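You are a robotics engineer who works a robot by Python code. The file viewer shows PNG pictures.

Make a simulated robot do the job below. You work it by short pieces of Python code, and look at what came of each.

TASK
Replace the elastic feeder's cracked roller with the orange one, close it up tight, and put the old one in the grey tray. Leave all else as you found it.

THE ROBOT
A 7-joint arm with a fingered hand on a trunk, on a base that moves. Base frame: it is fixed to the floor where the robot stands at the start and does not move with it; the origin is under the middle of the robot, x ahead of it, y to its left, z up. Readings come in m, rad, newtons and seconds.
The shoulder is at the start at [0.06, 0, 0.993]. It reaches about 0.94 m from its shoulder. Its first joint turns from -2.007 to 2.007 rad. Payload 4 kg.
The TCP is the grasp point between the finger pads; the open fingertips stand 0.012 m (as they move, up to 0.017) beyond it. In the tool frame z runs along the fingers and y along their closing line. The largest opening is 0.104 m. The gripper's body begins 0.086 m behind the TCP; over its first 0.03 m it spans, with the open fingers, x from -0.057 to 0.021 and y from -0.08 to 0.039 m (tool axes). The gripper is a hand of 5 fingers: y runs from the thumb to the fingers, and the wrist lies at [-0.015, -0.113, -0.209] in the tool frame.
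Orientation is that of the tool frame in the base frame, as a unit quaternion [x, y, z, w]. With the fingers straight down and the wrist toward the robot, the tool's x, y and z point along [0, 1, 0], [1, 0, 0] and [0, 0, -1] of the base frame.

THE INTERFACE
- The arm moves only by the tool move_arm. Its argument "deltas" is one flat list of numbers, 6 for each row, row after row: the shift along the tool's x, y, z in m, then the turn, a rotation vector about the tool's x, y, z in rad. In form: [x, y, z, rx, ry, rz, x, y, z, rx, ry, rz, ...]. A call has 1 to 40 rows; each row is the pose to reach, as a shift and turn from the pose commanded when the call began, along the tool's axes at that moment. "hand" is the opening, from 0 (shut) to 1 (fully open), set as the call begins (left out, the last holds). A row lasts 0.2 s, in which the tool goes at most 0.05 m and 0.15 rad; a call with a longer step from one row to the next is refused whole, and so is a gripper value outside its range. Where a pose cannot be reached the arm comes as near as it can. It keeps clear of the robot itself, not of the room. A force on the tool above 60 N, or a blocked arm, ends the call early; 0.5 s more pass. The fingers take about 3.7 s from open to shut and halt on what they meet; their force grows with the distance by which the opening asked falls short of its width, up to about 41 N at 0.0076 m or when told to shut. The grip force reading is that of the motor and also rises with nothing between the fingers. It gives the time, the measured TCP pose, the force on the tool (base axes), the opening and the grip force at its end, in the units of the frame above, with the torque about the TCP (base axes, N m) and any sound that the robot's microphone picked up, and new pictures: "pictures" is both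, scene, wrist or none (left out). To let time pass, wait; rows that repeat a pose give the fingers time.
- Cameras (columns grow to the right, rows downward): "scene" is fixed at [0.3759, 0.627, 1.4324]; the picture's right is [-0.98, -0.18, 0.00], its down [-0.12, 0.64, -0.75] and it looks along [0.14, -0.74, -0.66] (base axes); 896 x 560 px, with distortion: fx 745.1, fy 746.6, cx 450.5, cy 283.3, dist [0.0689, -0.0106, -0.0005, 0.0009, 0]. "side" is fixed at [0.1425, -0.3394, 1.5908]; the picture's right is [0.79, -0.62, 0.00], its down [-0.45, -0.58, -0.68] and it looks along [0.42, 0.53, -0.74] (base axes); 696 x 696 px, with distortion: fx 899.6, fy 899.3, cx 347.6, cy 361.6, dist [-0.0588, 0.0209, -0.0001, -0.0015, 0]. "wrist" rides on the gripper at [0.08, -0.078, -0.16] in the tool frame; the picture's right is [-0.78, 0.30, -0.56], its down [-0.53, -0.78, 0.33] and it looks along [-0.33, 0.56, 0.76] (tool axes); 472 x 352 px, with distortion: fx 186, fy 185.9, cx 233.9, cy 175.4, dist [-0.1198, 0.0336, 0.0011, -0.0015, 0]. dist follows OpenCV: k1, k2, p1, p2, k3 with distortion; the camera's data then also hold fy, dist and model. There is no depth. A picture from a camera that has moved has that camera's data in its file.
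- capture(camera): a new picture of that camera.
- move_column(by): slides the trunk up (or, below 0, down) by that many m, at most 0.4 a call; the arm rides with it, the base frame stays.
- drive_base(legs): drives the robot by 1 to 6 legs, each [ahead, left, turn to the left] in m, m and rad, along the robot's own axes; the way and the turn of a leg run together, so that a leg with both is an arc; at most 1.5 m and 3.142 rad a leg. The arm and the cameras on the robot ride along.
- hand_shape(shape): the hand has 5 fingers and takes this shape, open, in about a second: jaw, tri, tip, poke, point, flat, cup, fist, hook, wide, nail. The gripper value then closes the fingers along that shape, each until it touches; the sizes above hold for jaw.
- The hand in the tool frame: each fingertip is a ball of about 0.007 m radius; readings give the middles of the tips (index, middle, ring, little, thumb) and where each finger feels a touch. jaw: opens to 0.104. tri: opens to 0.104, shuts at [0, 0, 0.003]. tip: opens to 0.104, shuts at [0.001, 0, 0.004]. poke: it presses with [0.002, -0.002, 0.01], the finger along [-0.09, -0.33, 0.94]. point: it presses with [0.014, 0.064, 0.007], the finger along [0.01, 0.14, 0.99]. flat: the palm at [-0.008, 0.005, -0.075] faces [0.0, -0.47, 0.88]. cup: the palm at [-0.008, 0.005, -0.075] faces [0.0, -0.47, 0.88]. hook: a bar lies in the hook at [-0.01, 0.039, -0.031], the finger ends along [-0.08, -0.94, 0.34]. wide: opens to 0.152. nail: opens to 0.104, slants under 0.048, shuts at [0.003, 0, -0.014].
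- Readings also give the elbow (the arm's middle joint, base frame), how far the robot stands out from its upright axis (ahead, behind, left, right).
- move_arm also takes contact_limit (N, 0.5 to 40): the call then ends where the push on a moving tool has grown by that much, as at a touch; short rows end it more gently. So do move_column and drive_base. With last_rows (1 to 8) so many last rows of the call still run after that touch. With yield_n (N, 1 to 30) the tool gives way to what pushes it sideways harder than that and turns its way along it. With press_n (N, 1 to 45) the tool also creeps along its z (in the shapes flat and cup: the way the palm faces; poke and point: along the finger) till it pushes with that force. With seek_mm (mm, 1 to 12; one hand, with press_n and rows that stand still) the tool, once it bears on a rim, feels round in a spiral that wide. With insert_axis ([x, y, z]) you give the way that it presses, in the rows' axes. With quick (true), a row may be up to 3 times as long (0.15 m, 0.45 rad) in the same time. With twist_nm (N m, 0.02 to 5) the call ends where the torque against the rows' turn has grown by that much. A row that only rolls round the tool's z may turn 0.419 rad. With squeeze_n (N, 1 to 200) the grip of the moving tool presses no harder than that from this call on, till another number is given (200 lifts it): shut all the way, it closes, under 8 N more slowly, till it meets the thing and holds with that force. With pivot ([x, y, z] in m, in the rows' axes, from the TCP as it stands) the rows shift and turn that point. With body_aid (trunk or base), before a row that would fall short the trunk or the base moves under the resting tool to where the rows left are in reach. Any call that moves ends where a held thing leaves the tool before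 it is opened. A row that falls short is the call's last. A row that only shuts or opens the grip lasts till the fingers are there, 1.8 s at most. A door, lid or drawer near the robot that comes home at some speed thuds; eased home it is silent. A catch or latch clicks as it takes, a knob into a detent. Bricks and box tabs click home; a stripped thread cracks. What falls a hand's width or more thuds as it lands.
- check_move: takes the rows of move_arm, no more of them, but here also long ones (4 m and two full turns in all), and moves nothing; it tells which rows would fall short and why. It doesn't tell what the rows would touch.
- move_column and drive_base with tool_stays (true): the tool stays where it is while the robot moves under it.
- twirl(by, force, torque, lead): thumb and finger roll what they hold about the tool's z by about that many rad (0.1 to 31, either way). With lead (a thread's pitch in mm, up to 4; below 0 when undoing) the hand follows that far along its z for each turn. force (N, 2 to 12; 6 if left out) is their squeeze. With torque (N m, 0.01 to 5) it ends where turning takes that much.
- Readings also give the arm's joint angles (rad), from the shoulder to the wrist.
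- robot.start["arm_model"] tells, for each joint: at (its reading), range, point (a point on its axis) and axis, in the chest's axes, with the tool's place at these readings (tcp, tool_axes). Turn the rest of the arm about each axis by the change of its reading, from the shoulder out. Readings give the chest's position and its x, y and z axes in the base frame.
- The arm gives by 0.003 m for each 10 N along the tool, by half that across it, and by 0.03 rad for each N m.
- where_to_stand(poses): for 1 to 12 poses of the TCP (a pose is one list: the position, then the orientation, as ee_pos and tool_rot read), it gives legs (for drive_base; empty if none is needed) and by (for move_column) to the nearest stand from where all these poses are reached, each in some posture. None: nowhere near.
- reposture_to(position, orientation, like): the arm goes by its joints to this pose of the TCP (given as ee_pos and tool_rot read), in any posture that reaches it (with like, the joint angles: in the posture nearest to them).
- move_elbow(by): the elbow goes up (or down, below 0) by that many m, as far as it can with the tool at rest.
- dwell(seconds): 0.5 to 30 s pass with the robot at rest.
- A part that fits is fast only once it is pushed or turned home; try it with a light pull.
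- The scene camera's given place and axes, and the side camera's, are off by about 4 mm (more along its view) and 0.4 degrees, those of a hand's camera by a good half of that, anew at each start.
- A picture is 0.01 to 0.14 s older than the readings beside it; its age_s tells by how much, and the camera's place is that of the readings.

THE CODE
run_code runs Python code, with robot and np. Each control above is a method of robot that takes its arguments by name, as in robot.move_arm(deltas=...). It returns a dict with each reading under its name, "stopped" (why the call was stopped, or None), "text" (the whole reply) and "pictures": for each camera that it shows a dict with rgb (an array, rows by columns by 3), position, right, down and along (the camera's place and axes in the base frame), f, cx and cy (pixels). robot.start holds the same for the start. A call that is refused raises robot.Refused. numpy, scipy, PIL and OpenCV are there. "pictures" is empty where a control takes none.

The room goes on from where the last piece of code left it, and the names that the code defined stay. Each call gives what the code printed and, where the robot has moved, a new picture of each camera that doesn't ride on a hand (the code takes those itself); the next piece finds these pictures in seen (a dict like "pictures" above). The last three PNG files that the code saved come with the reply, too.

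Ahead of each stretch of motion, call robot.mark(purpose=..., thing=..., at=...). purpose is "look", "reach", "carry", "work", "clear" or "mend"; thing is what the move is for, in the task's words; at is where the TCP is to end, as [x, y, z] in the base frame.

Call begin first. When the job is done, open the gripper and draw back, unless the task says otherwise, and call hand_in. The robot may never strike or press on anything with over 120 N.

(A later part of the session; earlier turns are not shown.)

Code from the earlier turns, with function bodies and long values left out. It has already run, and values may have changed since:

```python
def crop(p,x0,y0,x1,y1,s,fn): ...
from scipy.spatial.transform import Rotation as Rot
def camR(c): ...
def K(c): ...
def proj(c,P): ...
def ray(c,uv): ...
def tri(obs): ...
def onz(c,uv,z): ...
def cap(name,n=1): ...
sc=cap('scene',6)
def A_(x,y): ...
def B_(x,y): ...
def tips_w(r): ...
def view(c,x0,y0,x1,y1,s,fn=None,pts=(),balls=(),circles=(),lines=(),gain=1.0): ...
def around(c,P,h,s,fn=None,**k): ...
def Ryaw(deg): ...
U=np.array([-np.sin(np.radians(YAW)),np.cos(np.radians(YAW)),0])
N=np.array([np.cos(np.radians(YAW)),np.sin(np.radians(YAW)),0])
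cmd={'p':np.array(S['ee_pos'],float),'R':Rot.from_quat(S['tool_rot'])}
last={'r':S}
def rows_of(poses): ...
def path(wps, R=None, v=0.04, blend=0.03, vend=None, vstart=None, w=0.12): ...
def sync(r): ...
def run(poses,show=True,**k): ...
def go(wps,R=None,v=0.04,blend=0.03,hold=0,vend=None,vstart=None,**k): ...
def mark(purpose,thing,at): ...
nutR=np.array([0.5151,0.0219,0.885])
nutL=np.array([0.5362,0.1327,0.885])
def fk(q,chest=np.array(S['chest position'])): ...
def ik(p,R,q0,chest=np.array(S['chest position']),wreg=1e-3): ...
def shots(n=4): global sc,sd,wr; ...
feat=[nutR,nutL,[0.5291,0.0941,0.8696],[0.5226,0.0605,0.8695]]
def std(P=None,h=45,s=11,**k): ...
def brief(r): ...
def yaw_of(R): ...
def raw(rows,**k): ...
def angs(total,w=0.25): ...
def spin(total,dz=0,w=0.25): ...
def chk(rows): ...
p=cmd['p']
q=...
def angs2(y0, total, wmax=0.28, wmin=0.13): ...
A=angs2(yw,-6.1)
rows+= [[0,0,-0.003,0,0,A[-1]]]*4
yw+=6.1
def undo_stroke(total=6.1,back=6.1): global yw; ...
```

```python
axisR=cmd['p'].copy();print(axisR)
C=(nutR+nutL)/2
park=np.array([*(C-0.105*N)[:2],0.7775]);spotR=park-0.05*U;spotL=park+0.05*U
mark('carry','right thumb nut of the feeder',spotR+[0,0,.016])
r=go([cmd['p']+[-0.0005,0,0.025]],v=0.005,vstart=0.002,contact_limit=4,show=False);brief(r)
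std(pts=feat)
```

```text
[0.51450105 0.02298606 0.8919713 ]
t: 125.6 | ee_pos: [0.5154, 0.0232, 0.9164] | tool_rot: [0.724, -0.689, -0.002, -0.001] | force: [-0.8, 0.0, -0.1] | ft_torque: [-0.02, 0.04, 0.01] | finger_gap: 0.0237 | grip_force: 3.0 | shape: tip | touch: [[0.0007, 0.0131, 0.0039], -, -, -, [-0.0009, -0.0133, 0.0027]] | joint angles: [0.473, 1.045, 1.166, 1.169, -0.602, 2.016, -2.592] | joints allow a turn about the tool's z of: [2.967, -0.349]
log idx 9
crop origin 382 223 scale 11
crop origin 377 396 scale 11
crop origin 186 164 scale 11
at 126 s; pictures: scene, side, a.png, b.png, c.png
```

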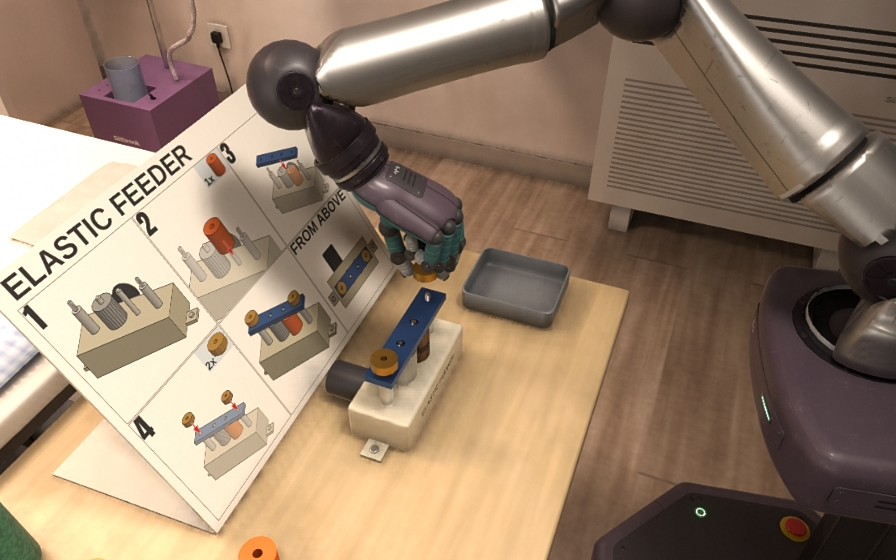

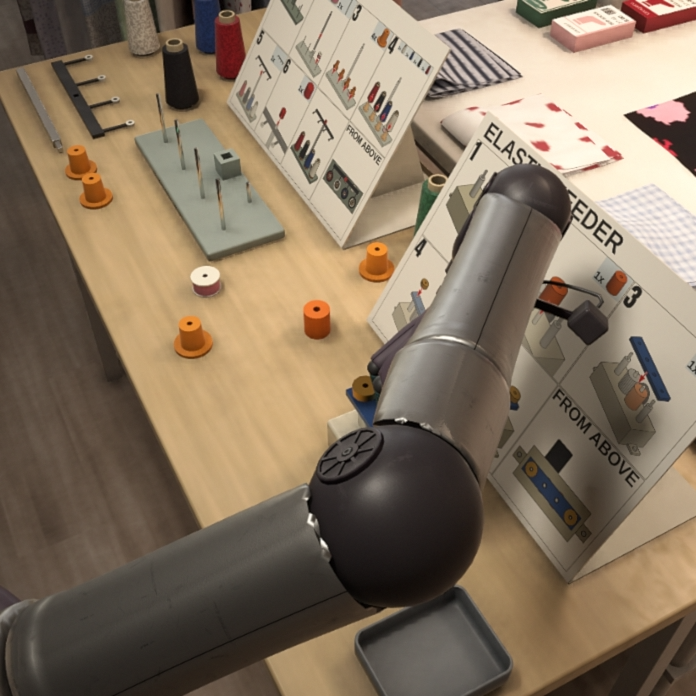

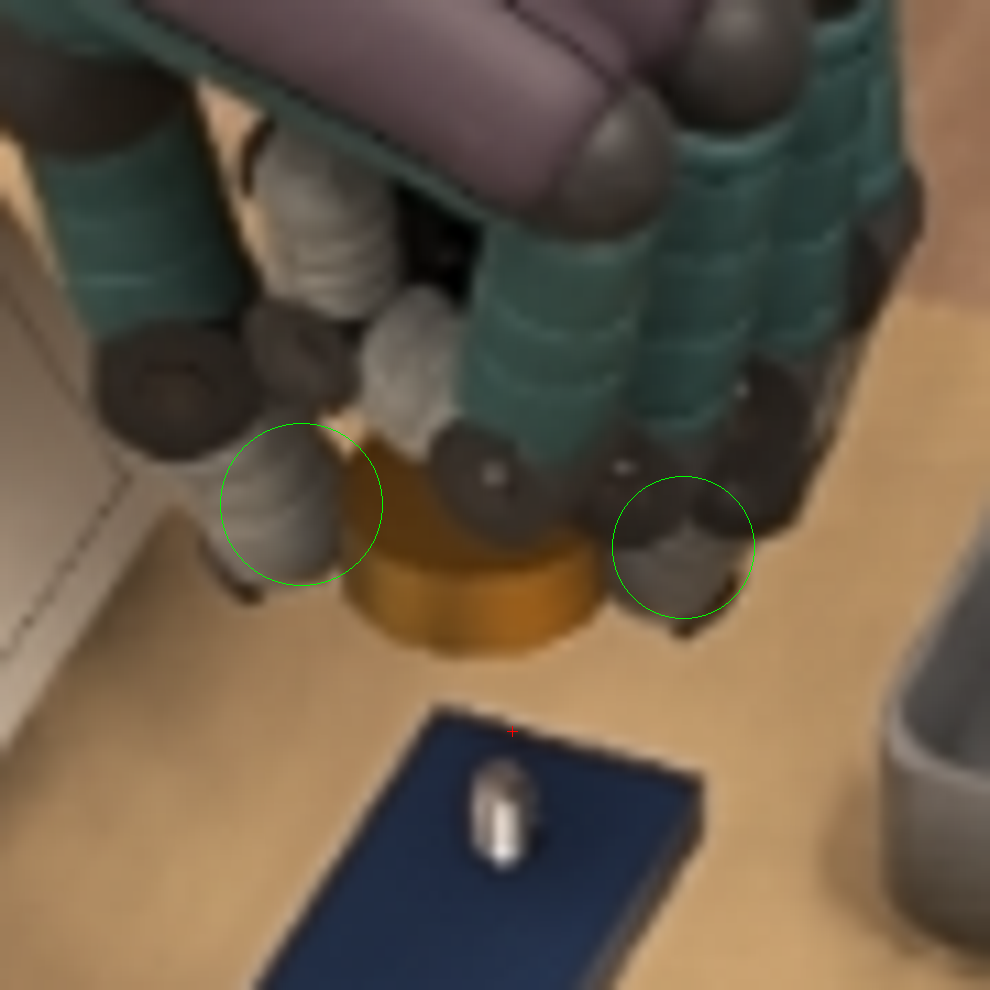

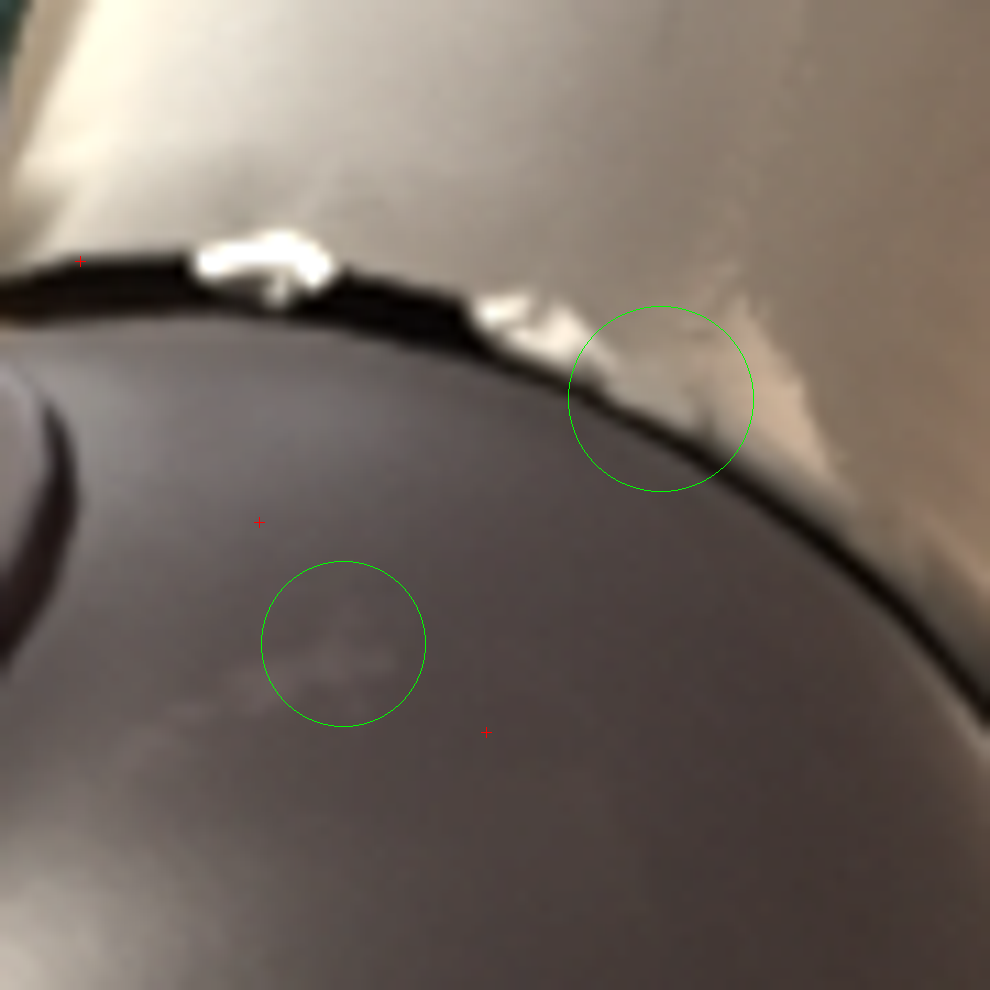

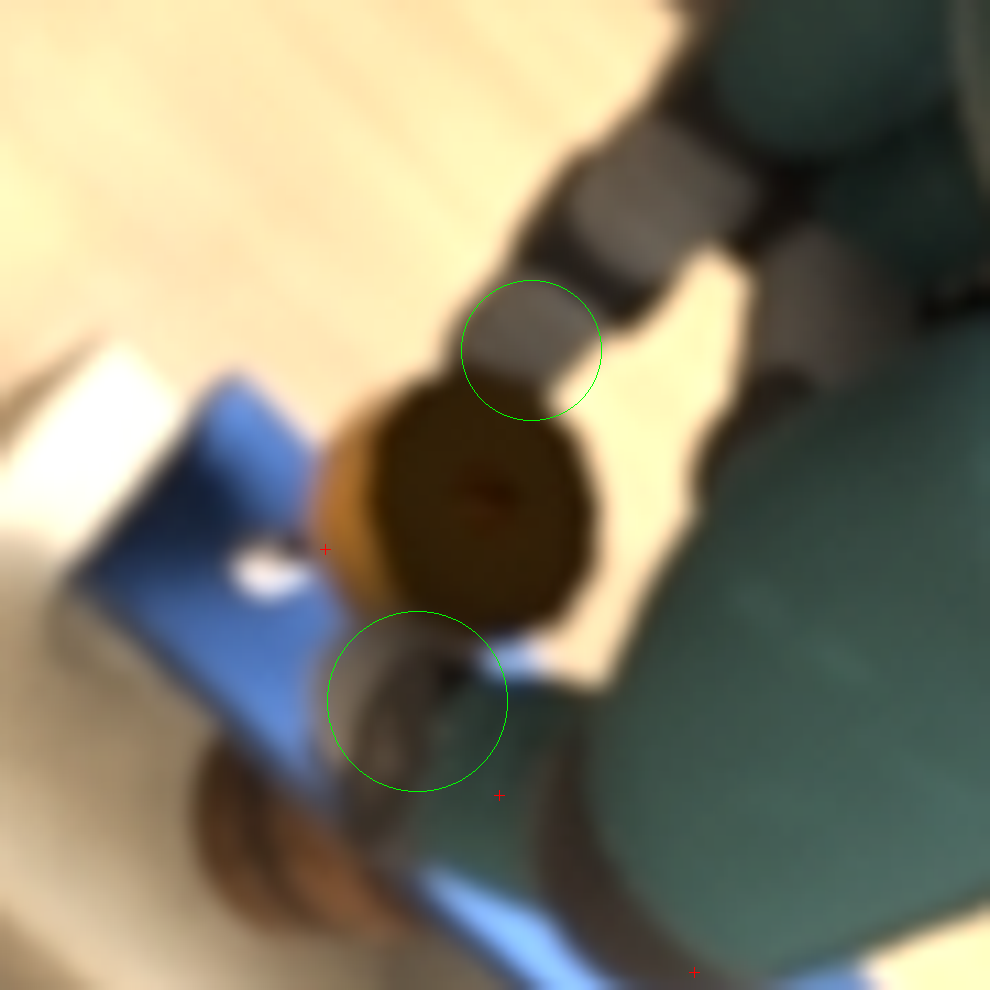

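```python
def ypath(wps,y1,v=0.035,blend=0.04,w=0.135,vend=None,vstart=None,yfrac=(0,1)):
    # path with unwrapped yaw from yw to y1 (rad); returns rows
    ps=[cmd['p']]+[p for p,_ in path(wps,None,v/8,blend,(vend or 0.006)/8,(vstart or 0.008)/8)]
    ps=np.array(ps);m=len(ps)-1
    n=int(max(np.ceil(m/8)+2,np.ceil(abs(y1-yw)/w/(yfrac[1]-yfrac[0]))+1))
    R1=Ryaw(np.degrees(y1));tot=-(y1-yw)
    fix=((cmd['R']*Rot.from_rotvec([0,0,tot])).inv()*R1).as_rotvec()
    rows=[];prev=np.zeros(3)
    for k in range(1,n+1):
        t=k/n;te=0.5*t+0.5*(3*t*t-2*t**3)
        p=np.array([np.interp(te*m,np.arange(m+1),ps[:,j]) for j in range(3)])
        f=np.clip((t-yfrac[0])/(yfrac[1]-yfrac[0]),0,1)
        rv=(Rot.from_rotvec([0,0,tot*f])*Rot.from_rotvec(fix*t)).as_rotvec()
        if abs(tot*f)>3.0 and np.sign(rv[2])!=np.sign(tot): rv=rv/np.linalg.norm(rv)*(np.linalg.norm(rv)-2*np.pi)
        rows.append(list(cmd['R'].inv().apply(p-cmd['p']))+list(rv))
    return rows
def ygo(wps,y1,v=0.035,blend=0.04,vend=None,vstart=None,yfrac=(0,1),pre=0,hold=0,**k):
    global yw
    rows=[[0]*6]*pre+ypath(wps,y1,v,blend,vend=vend,vstart=vstart,yfrac=yfrac);rows+=[rows[-1]]*hold
    t=chk(rows);print(len(rows),'rows;',t);assert t.startswith('every')
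    r=raw(rows,**k)
    a=np.radians(yaw_of(cmd['R']));yw=a+2*np.pi*np.round((y1-a)/2/np.pi)
    return r
def ball(P): return np.array(P,float)
mark('carry','right thumb nut of the feeder',spotR+[0,0,.016])
r=ygo([[*(spotR+0.012*N)[:2],0.917],spotR+[0,0,0.027]],np.radians(25),blend=0.06)
std()
```

```text
22 rows; every row is in reach
t: 130.4 | ee_pos: [0.415, 0.0474, 0.8046] | tool_rot: [0.538, 0.843, 0.001, 0.0] | force: [0.3, -0.3, -0.1] | ft_torque: [0.0, 0.02, 0.0] | finger_gap: 0.0225 | grip_force: 3.3 | shape: tip | touch: [[0.0013, 0.0131, 0.0039], -, -, -, [0.0002, -0.014, 0.0023]] | joint angles: [0.932, 0.48, 0.967, 2.388, 0.475, -0.119, -1.061] | joints allow a turn about the tool's z of: [6.283, -3.84]
log idx 10
crop origin 466 323 scale 11
crop origin 279 498 scale 11
crop origin 187 165 scale 11
at 130 s; pictures: scene, side, a.png, b.png, c.png
```

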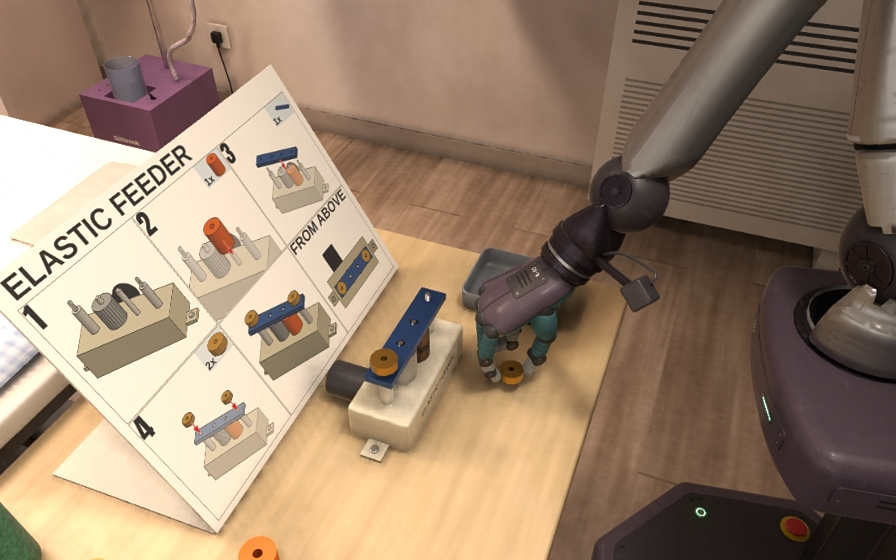

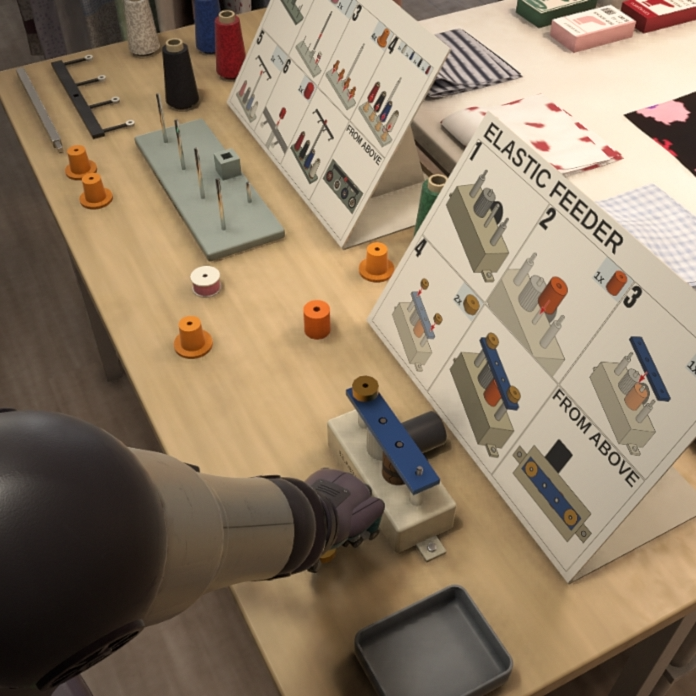

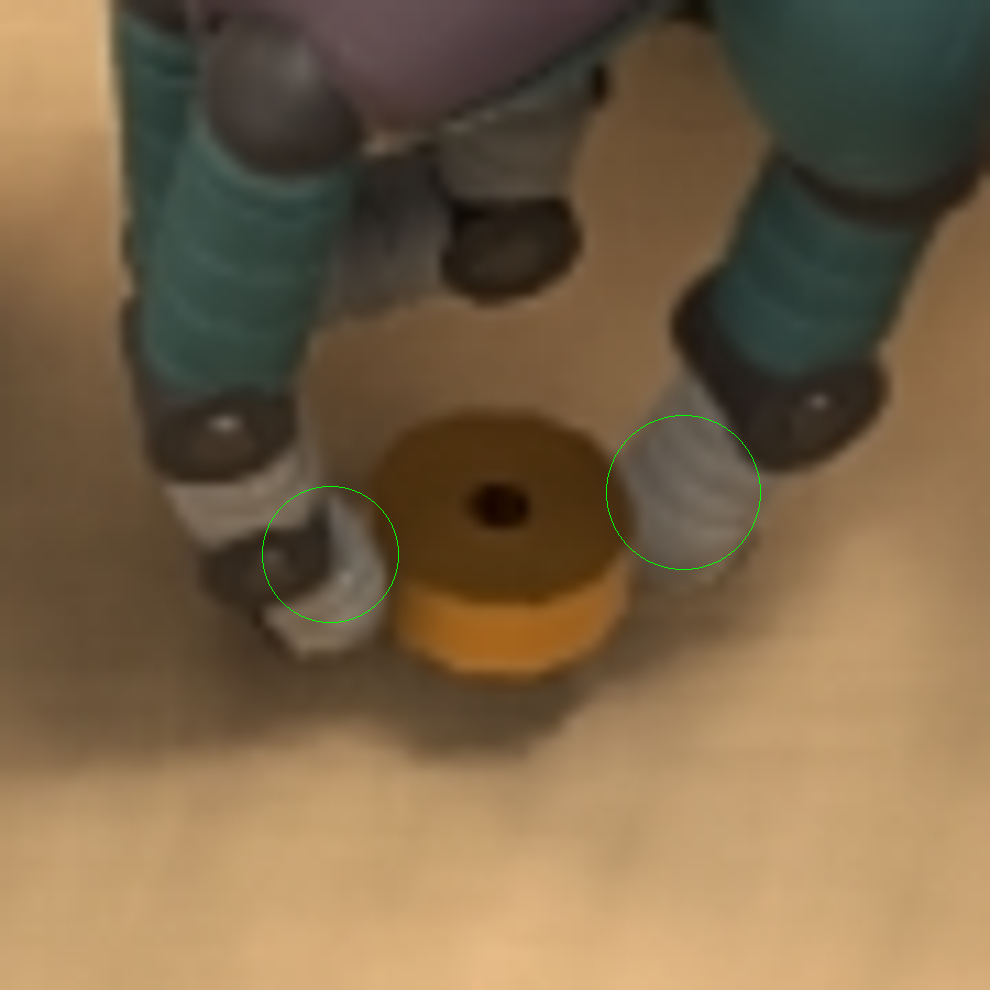

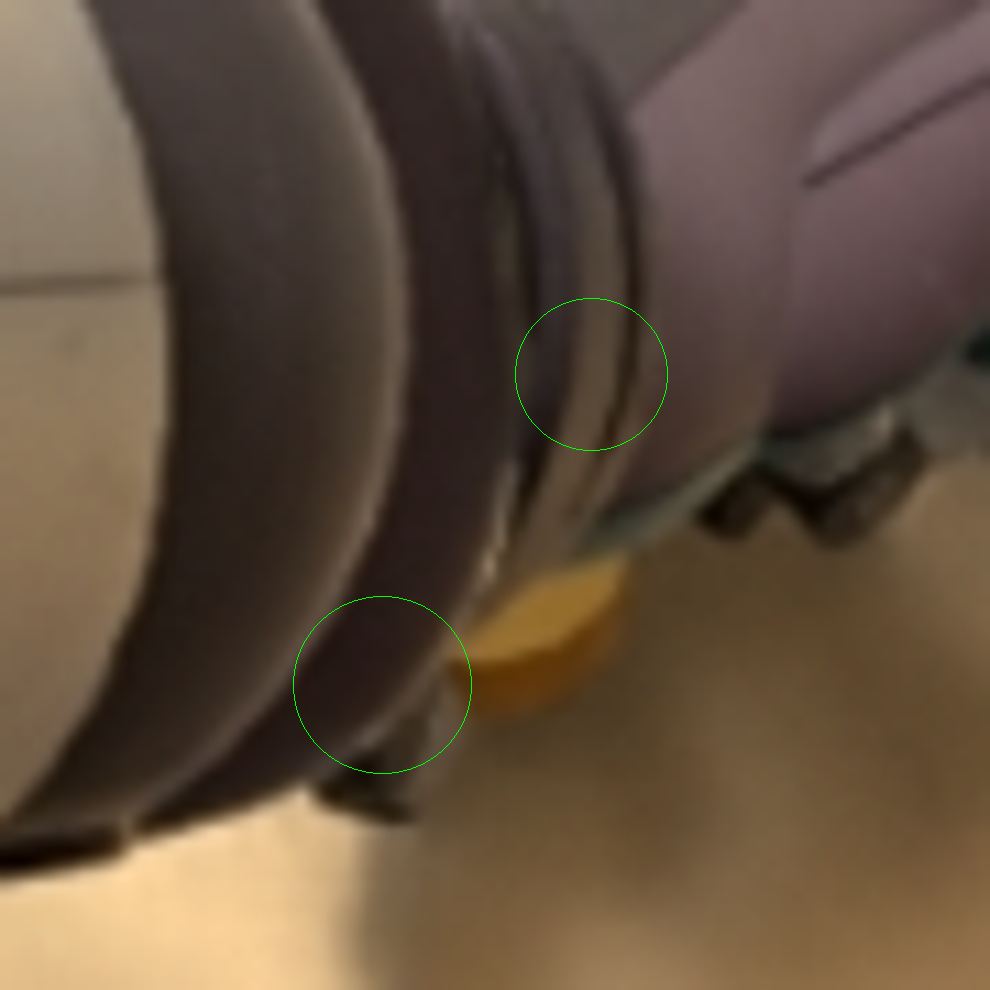

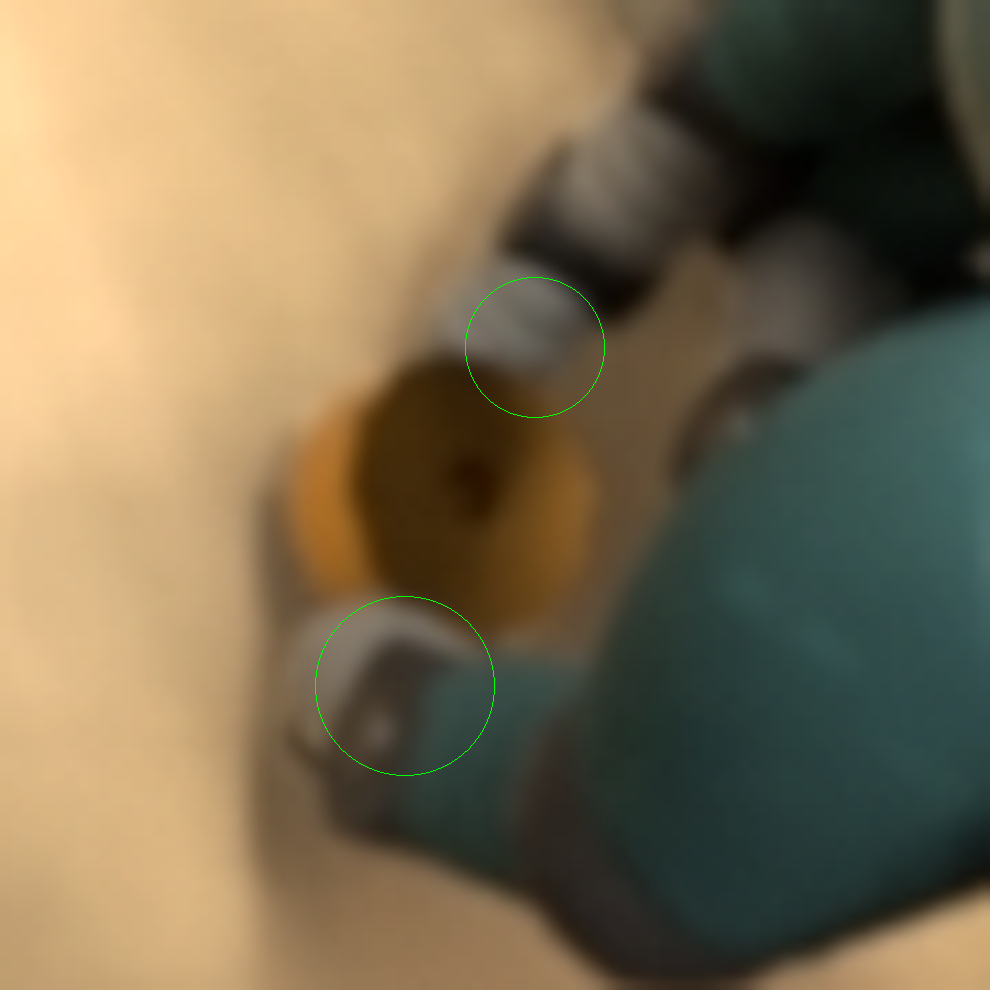

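```python
r=go([cmd['p']+[0,0,-0.016]],v=0.0015,vstart=0.0015,vend=0.001,contact_limit=1.8,show=False);brief(r)
std()
```

```text
t: 133.0 | ee_pos: [0.4142, 0.047, 0.7934] | tool_rot: [0.538, 0.843, 0.001, 0.0] | force: [-0.7, 0.7, -0.9] | ft_torque: [-0.01, -0.02, 0.04] | finger_gap: 0.0212 | grip_force: 3.8 | shape: tip | touch: [[0.0014, 0.0133, 0.0042], -, -, -, [-0.0007, -0.0128, 0.0027]] | joint angles: [0.906, 0.529, 0.939, 2.391, 0.457, -0.168, -1.072] | joints allow a turn about the tool's z of: [6.283, -3.84] | stopped in row 10: the force on the tool changed by as much as was asked; the commanded pose now lies on the row's line, as far along as the tool got
log idx 11
crop origin 466 329 scale 11
crop origin 279 505 scale 11
crop origin 187 165 scale 11
at 133 s; pictures: scene, side, a.png, b.png, c.png
```

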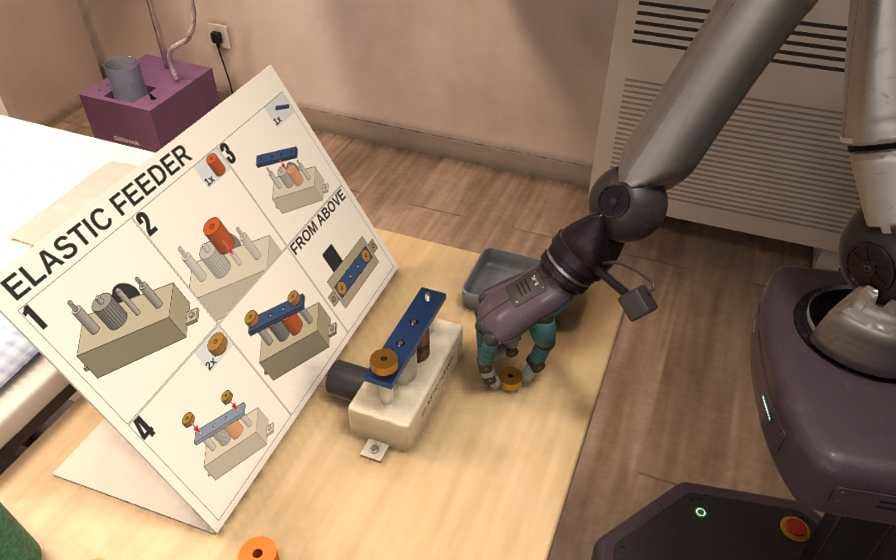

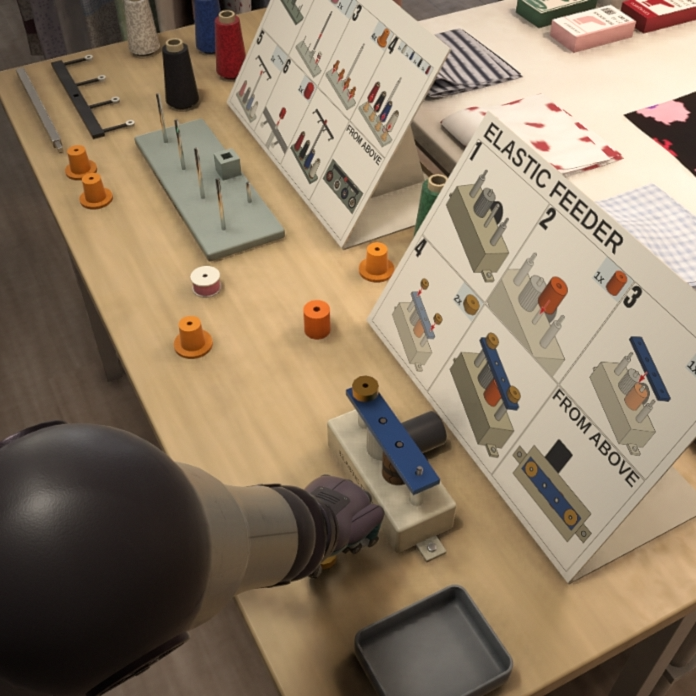

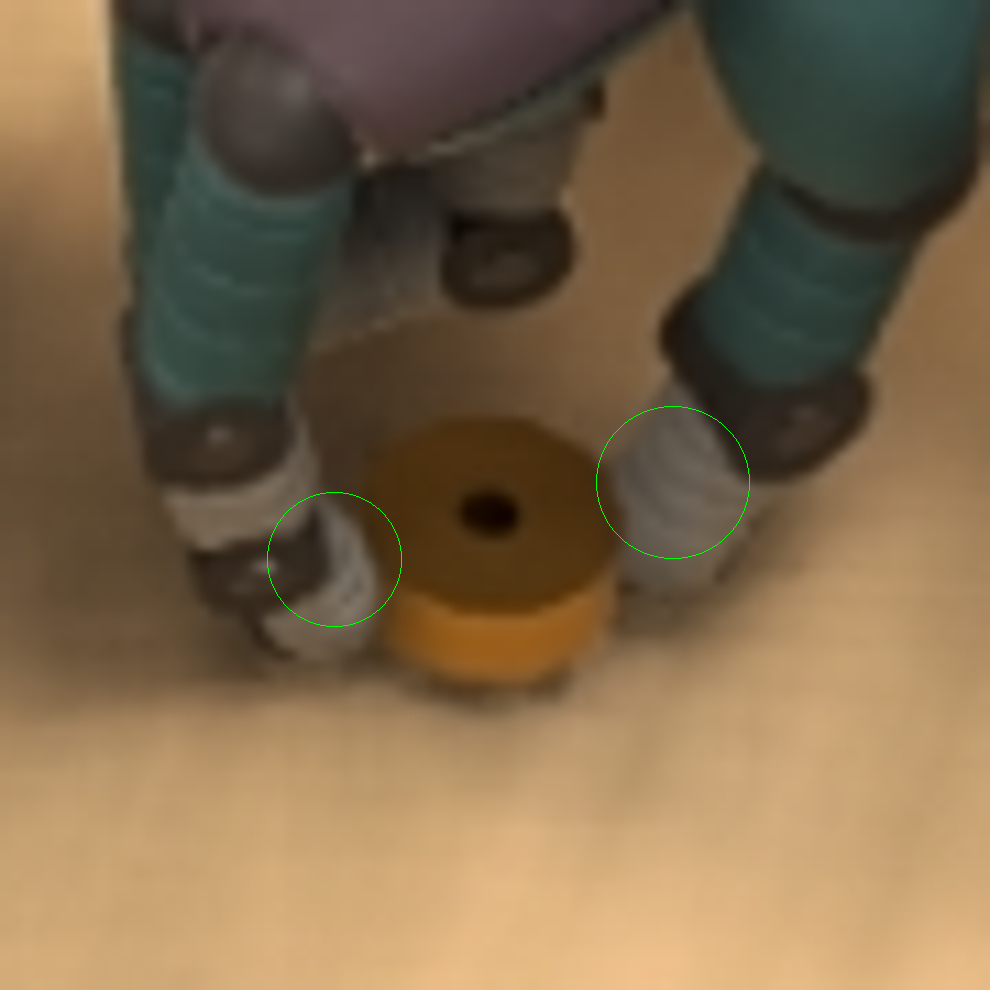

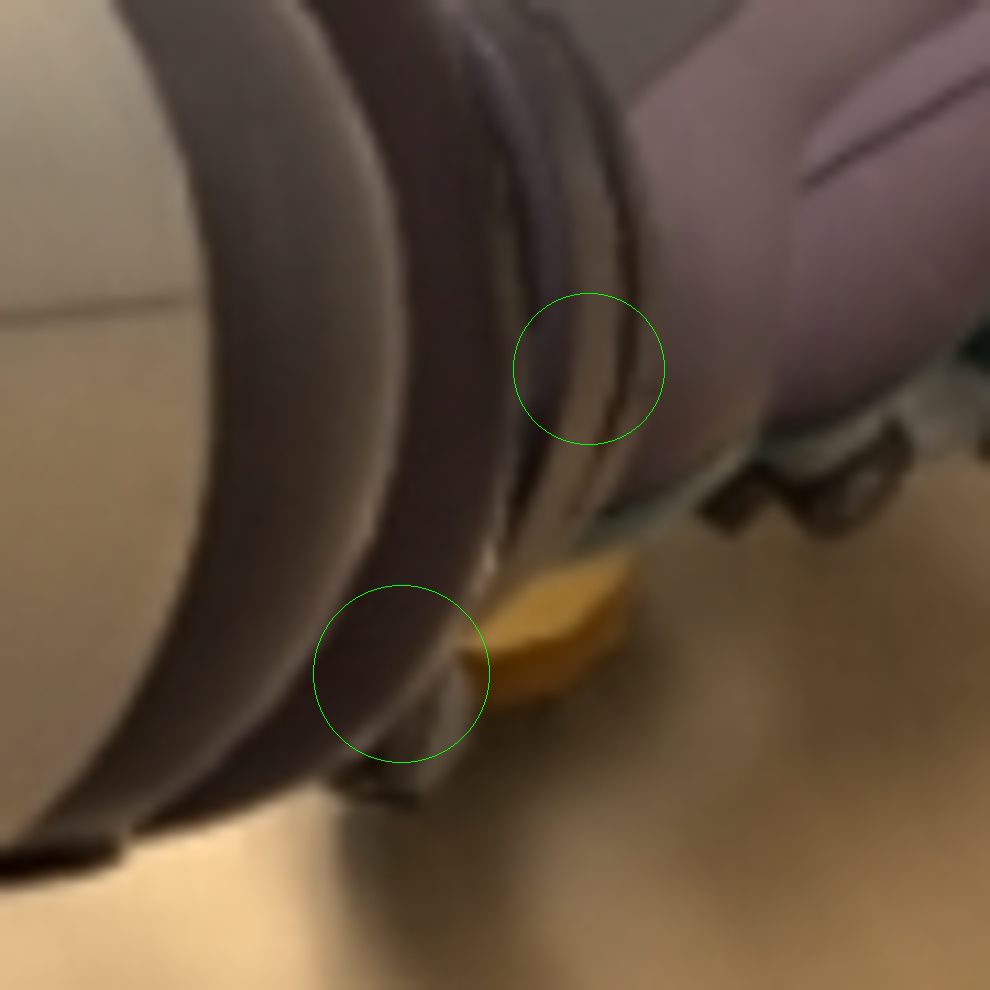

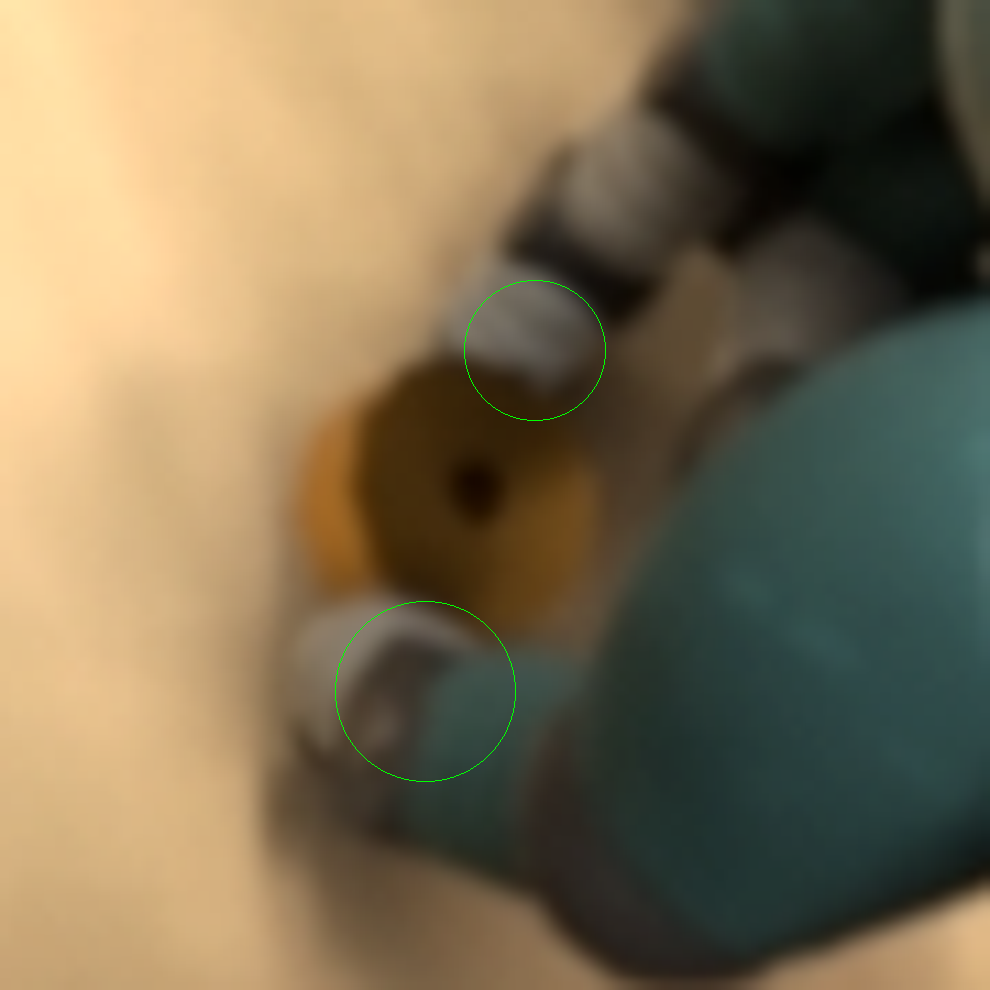

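```python
placeR=cmd['p'].copy()
mark('clear','right thumb nut of the feeder',cmd['p'])
raw([[0]*6],hand=0.40)
axL=np.array([0.5358,0.1339,0.8845])
mark('reach','left thumb nut of the feeder',axL)
wps=[cmd['p']+[0,0,0.06],[0.45,0.08,0.925],axL+[0,0,0.04],axL]
for y1 in (-165,-155,-145,-135):
    rows=ypath(wps,np.radians(y1),yfrac=(0.08,0.95))
    extra=[]
    print(y1,len(rows),chk(rows))
for y in (-170,-160,-150,-140,150,160,170,180,190):
    q0=np.array([-0.7,0.9,-0.7,1.2,0.3,1.8,2.6]) if y<0 else np.array([0.3,1.1,1.15,1.2,-0.6,1.9,-2.4])
    q,e=ik(axL,Ryaw(y),q0);print(y,q.round(2),round(e,4))
```

```text
t: 134.7 | ee_pos: [0.4143, 0.0469, 0.7936] | tool_rot: [0.538, 0.843, 0.001, 0.0] | force: [0.8, -0.3, -0.6] | mean force: [0.02, 0.08, -0.18] | ft_torque: [-0.01, 0.01, 0.02] | finger_gap: 0.041 | grip_force: 0.1 | shape: tip | joint angles: [0.906, 0.529, 0.939, 2.389, 0.457, -0.166, -1.072] | joints allow a turn about the tool's z of: [6.283, -3.84]
-165 30 every row is in reach
-155 28 every row is in reach
-145 27 every row is in reach
-135 25 every row is in reach
-170 [-0.6   1.01 -0.7   0.99  0.49  1.96  2.97] 0.0
-160 [-0.63  1.   -0.7   1.    0.4   1.94  2.82] 0.0
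-150 [-0.67  0.99 -0.7   1.03  0.31  1.89  2.67] 0.0
-140 [-0.71  0.97 -0.7   1.07  0.22  1.83  2.54] 0.0
150 [ 0.35  1.12  1.14  1.1  -0.39  1.71 -2.01] 0.0
160 [ 0.3   1.14  1.14  1.05 -0.45  1.81 -2.14] 0.0
170 [ 0.25  1.16  1.14  1.01 -0.51  1.9  -2.27] 0.0
180 [ 0.21  1.17  1.14  0.99 -0.58  1.97 -2.41] 0.0
190 [ 0.16  1.14  1.09  0.99 -0.62  2.01 -2.58] 0.0
at 135 s; pictures: scene, side
```

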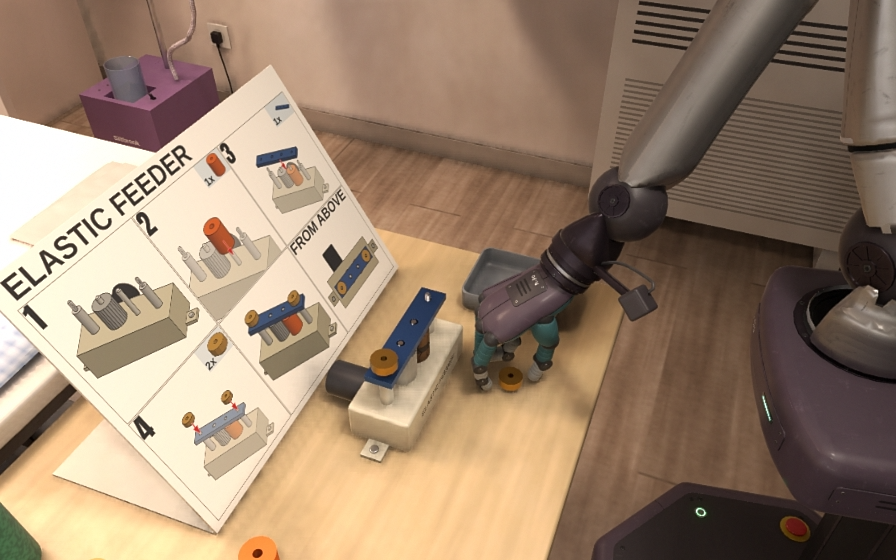

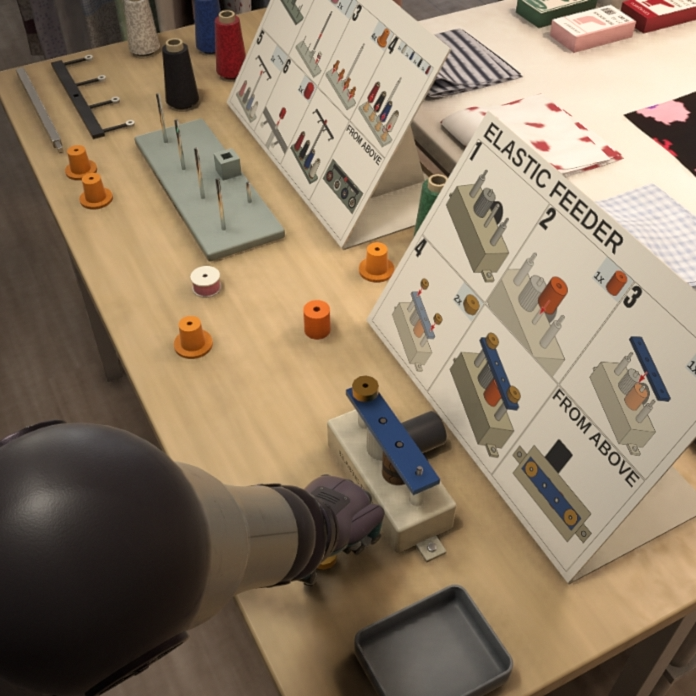

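```python
wps=[cmd['p']+[0,0,0.06],[0.45,0.08,0.928],axL+[0,0,0.045],axL]
r=ygo(wps,np.radians(-155),yfrac=(0.08,0.95))
std(pts=feat)
around(sc,spotR+[0,0,.01],30,14,'b.png')
```

```text
28 rows; every row is in reach
t: 140.8 | ee_pos: [0.534, 0.1361, 0.885] | tool_rot: [0.845, -0.535, -0.001, 0.001] | force: [1.2, 0.1, 0.6] | ft_torque: [0.03, -0.03, -0.02] | finger_gap: 0.0416 | grip_force: 0.0 | shape: tip | joint angles: [-0.072, 0.951, 0.546, 1.021, 2.756, -1.92, 0.113] | joints allow a turn about the tool's z of: [2.967, -3.491]
log idx 12
crop origin 341 316 scale 11
crop origin 317 338 scale 11
crop origin 186 164 scale 11
crop origin 482 348 scale 14
at 141 s; pictures: scene, side, a.png, c.png, b.png
```

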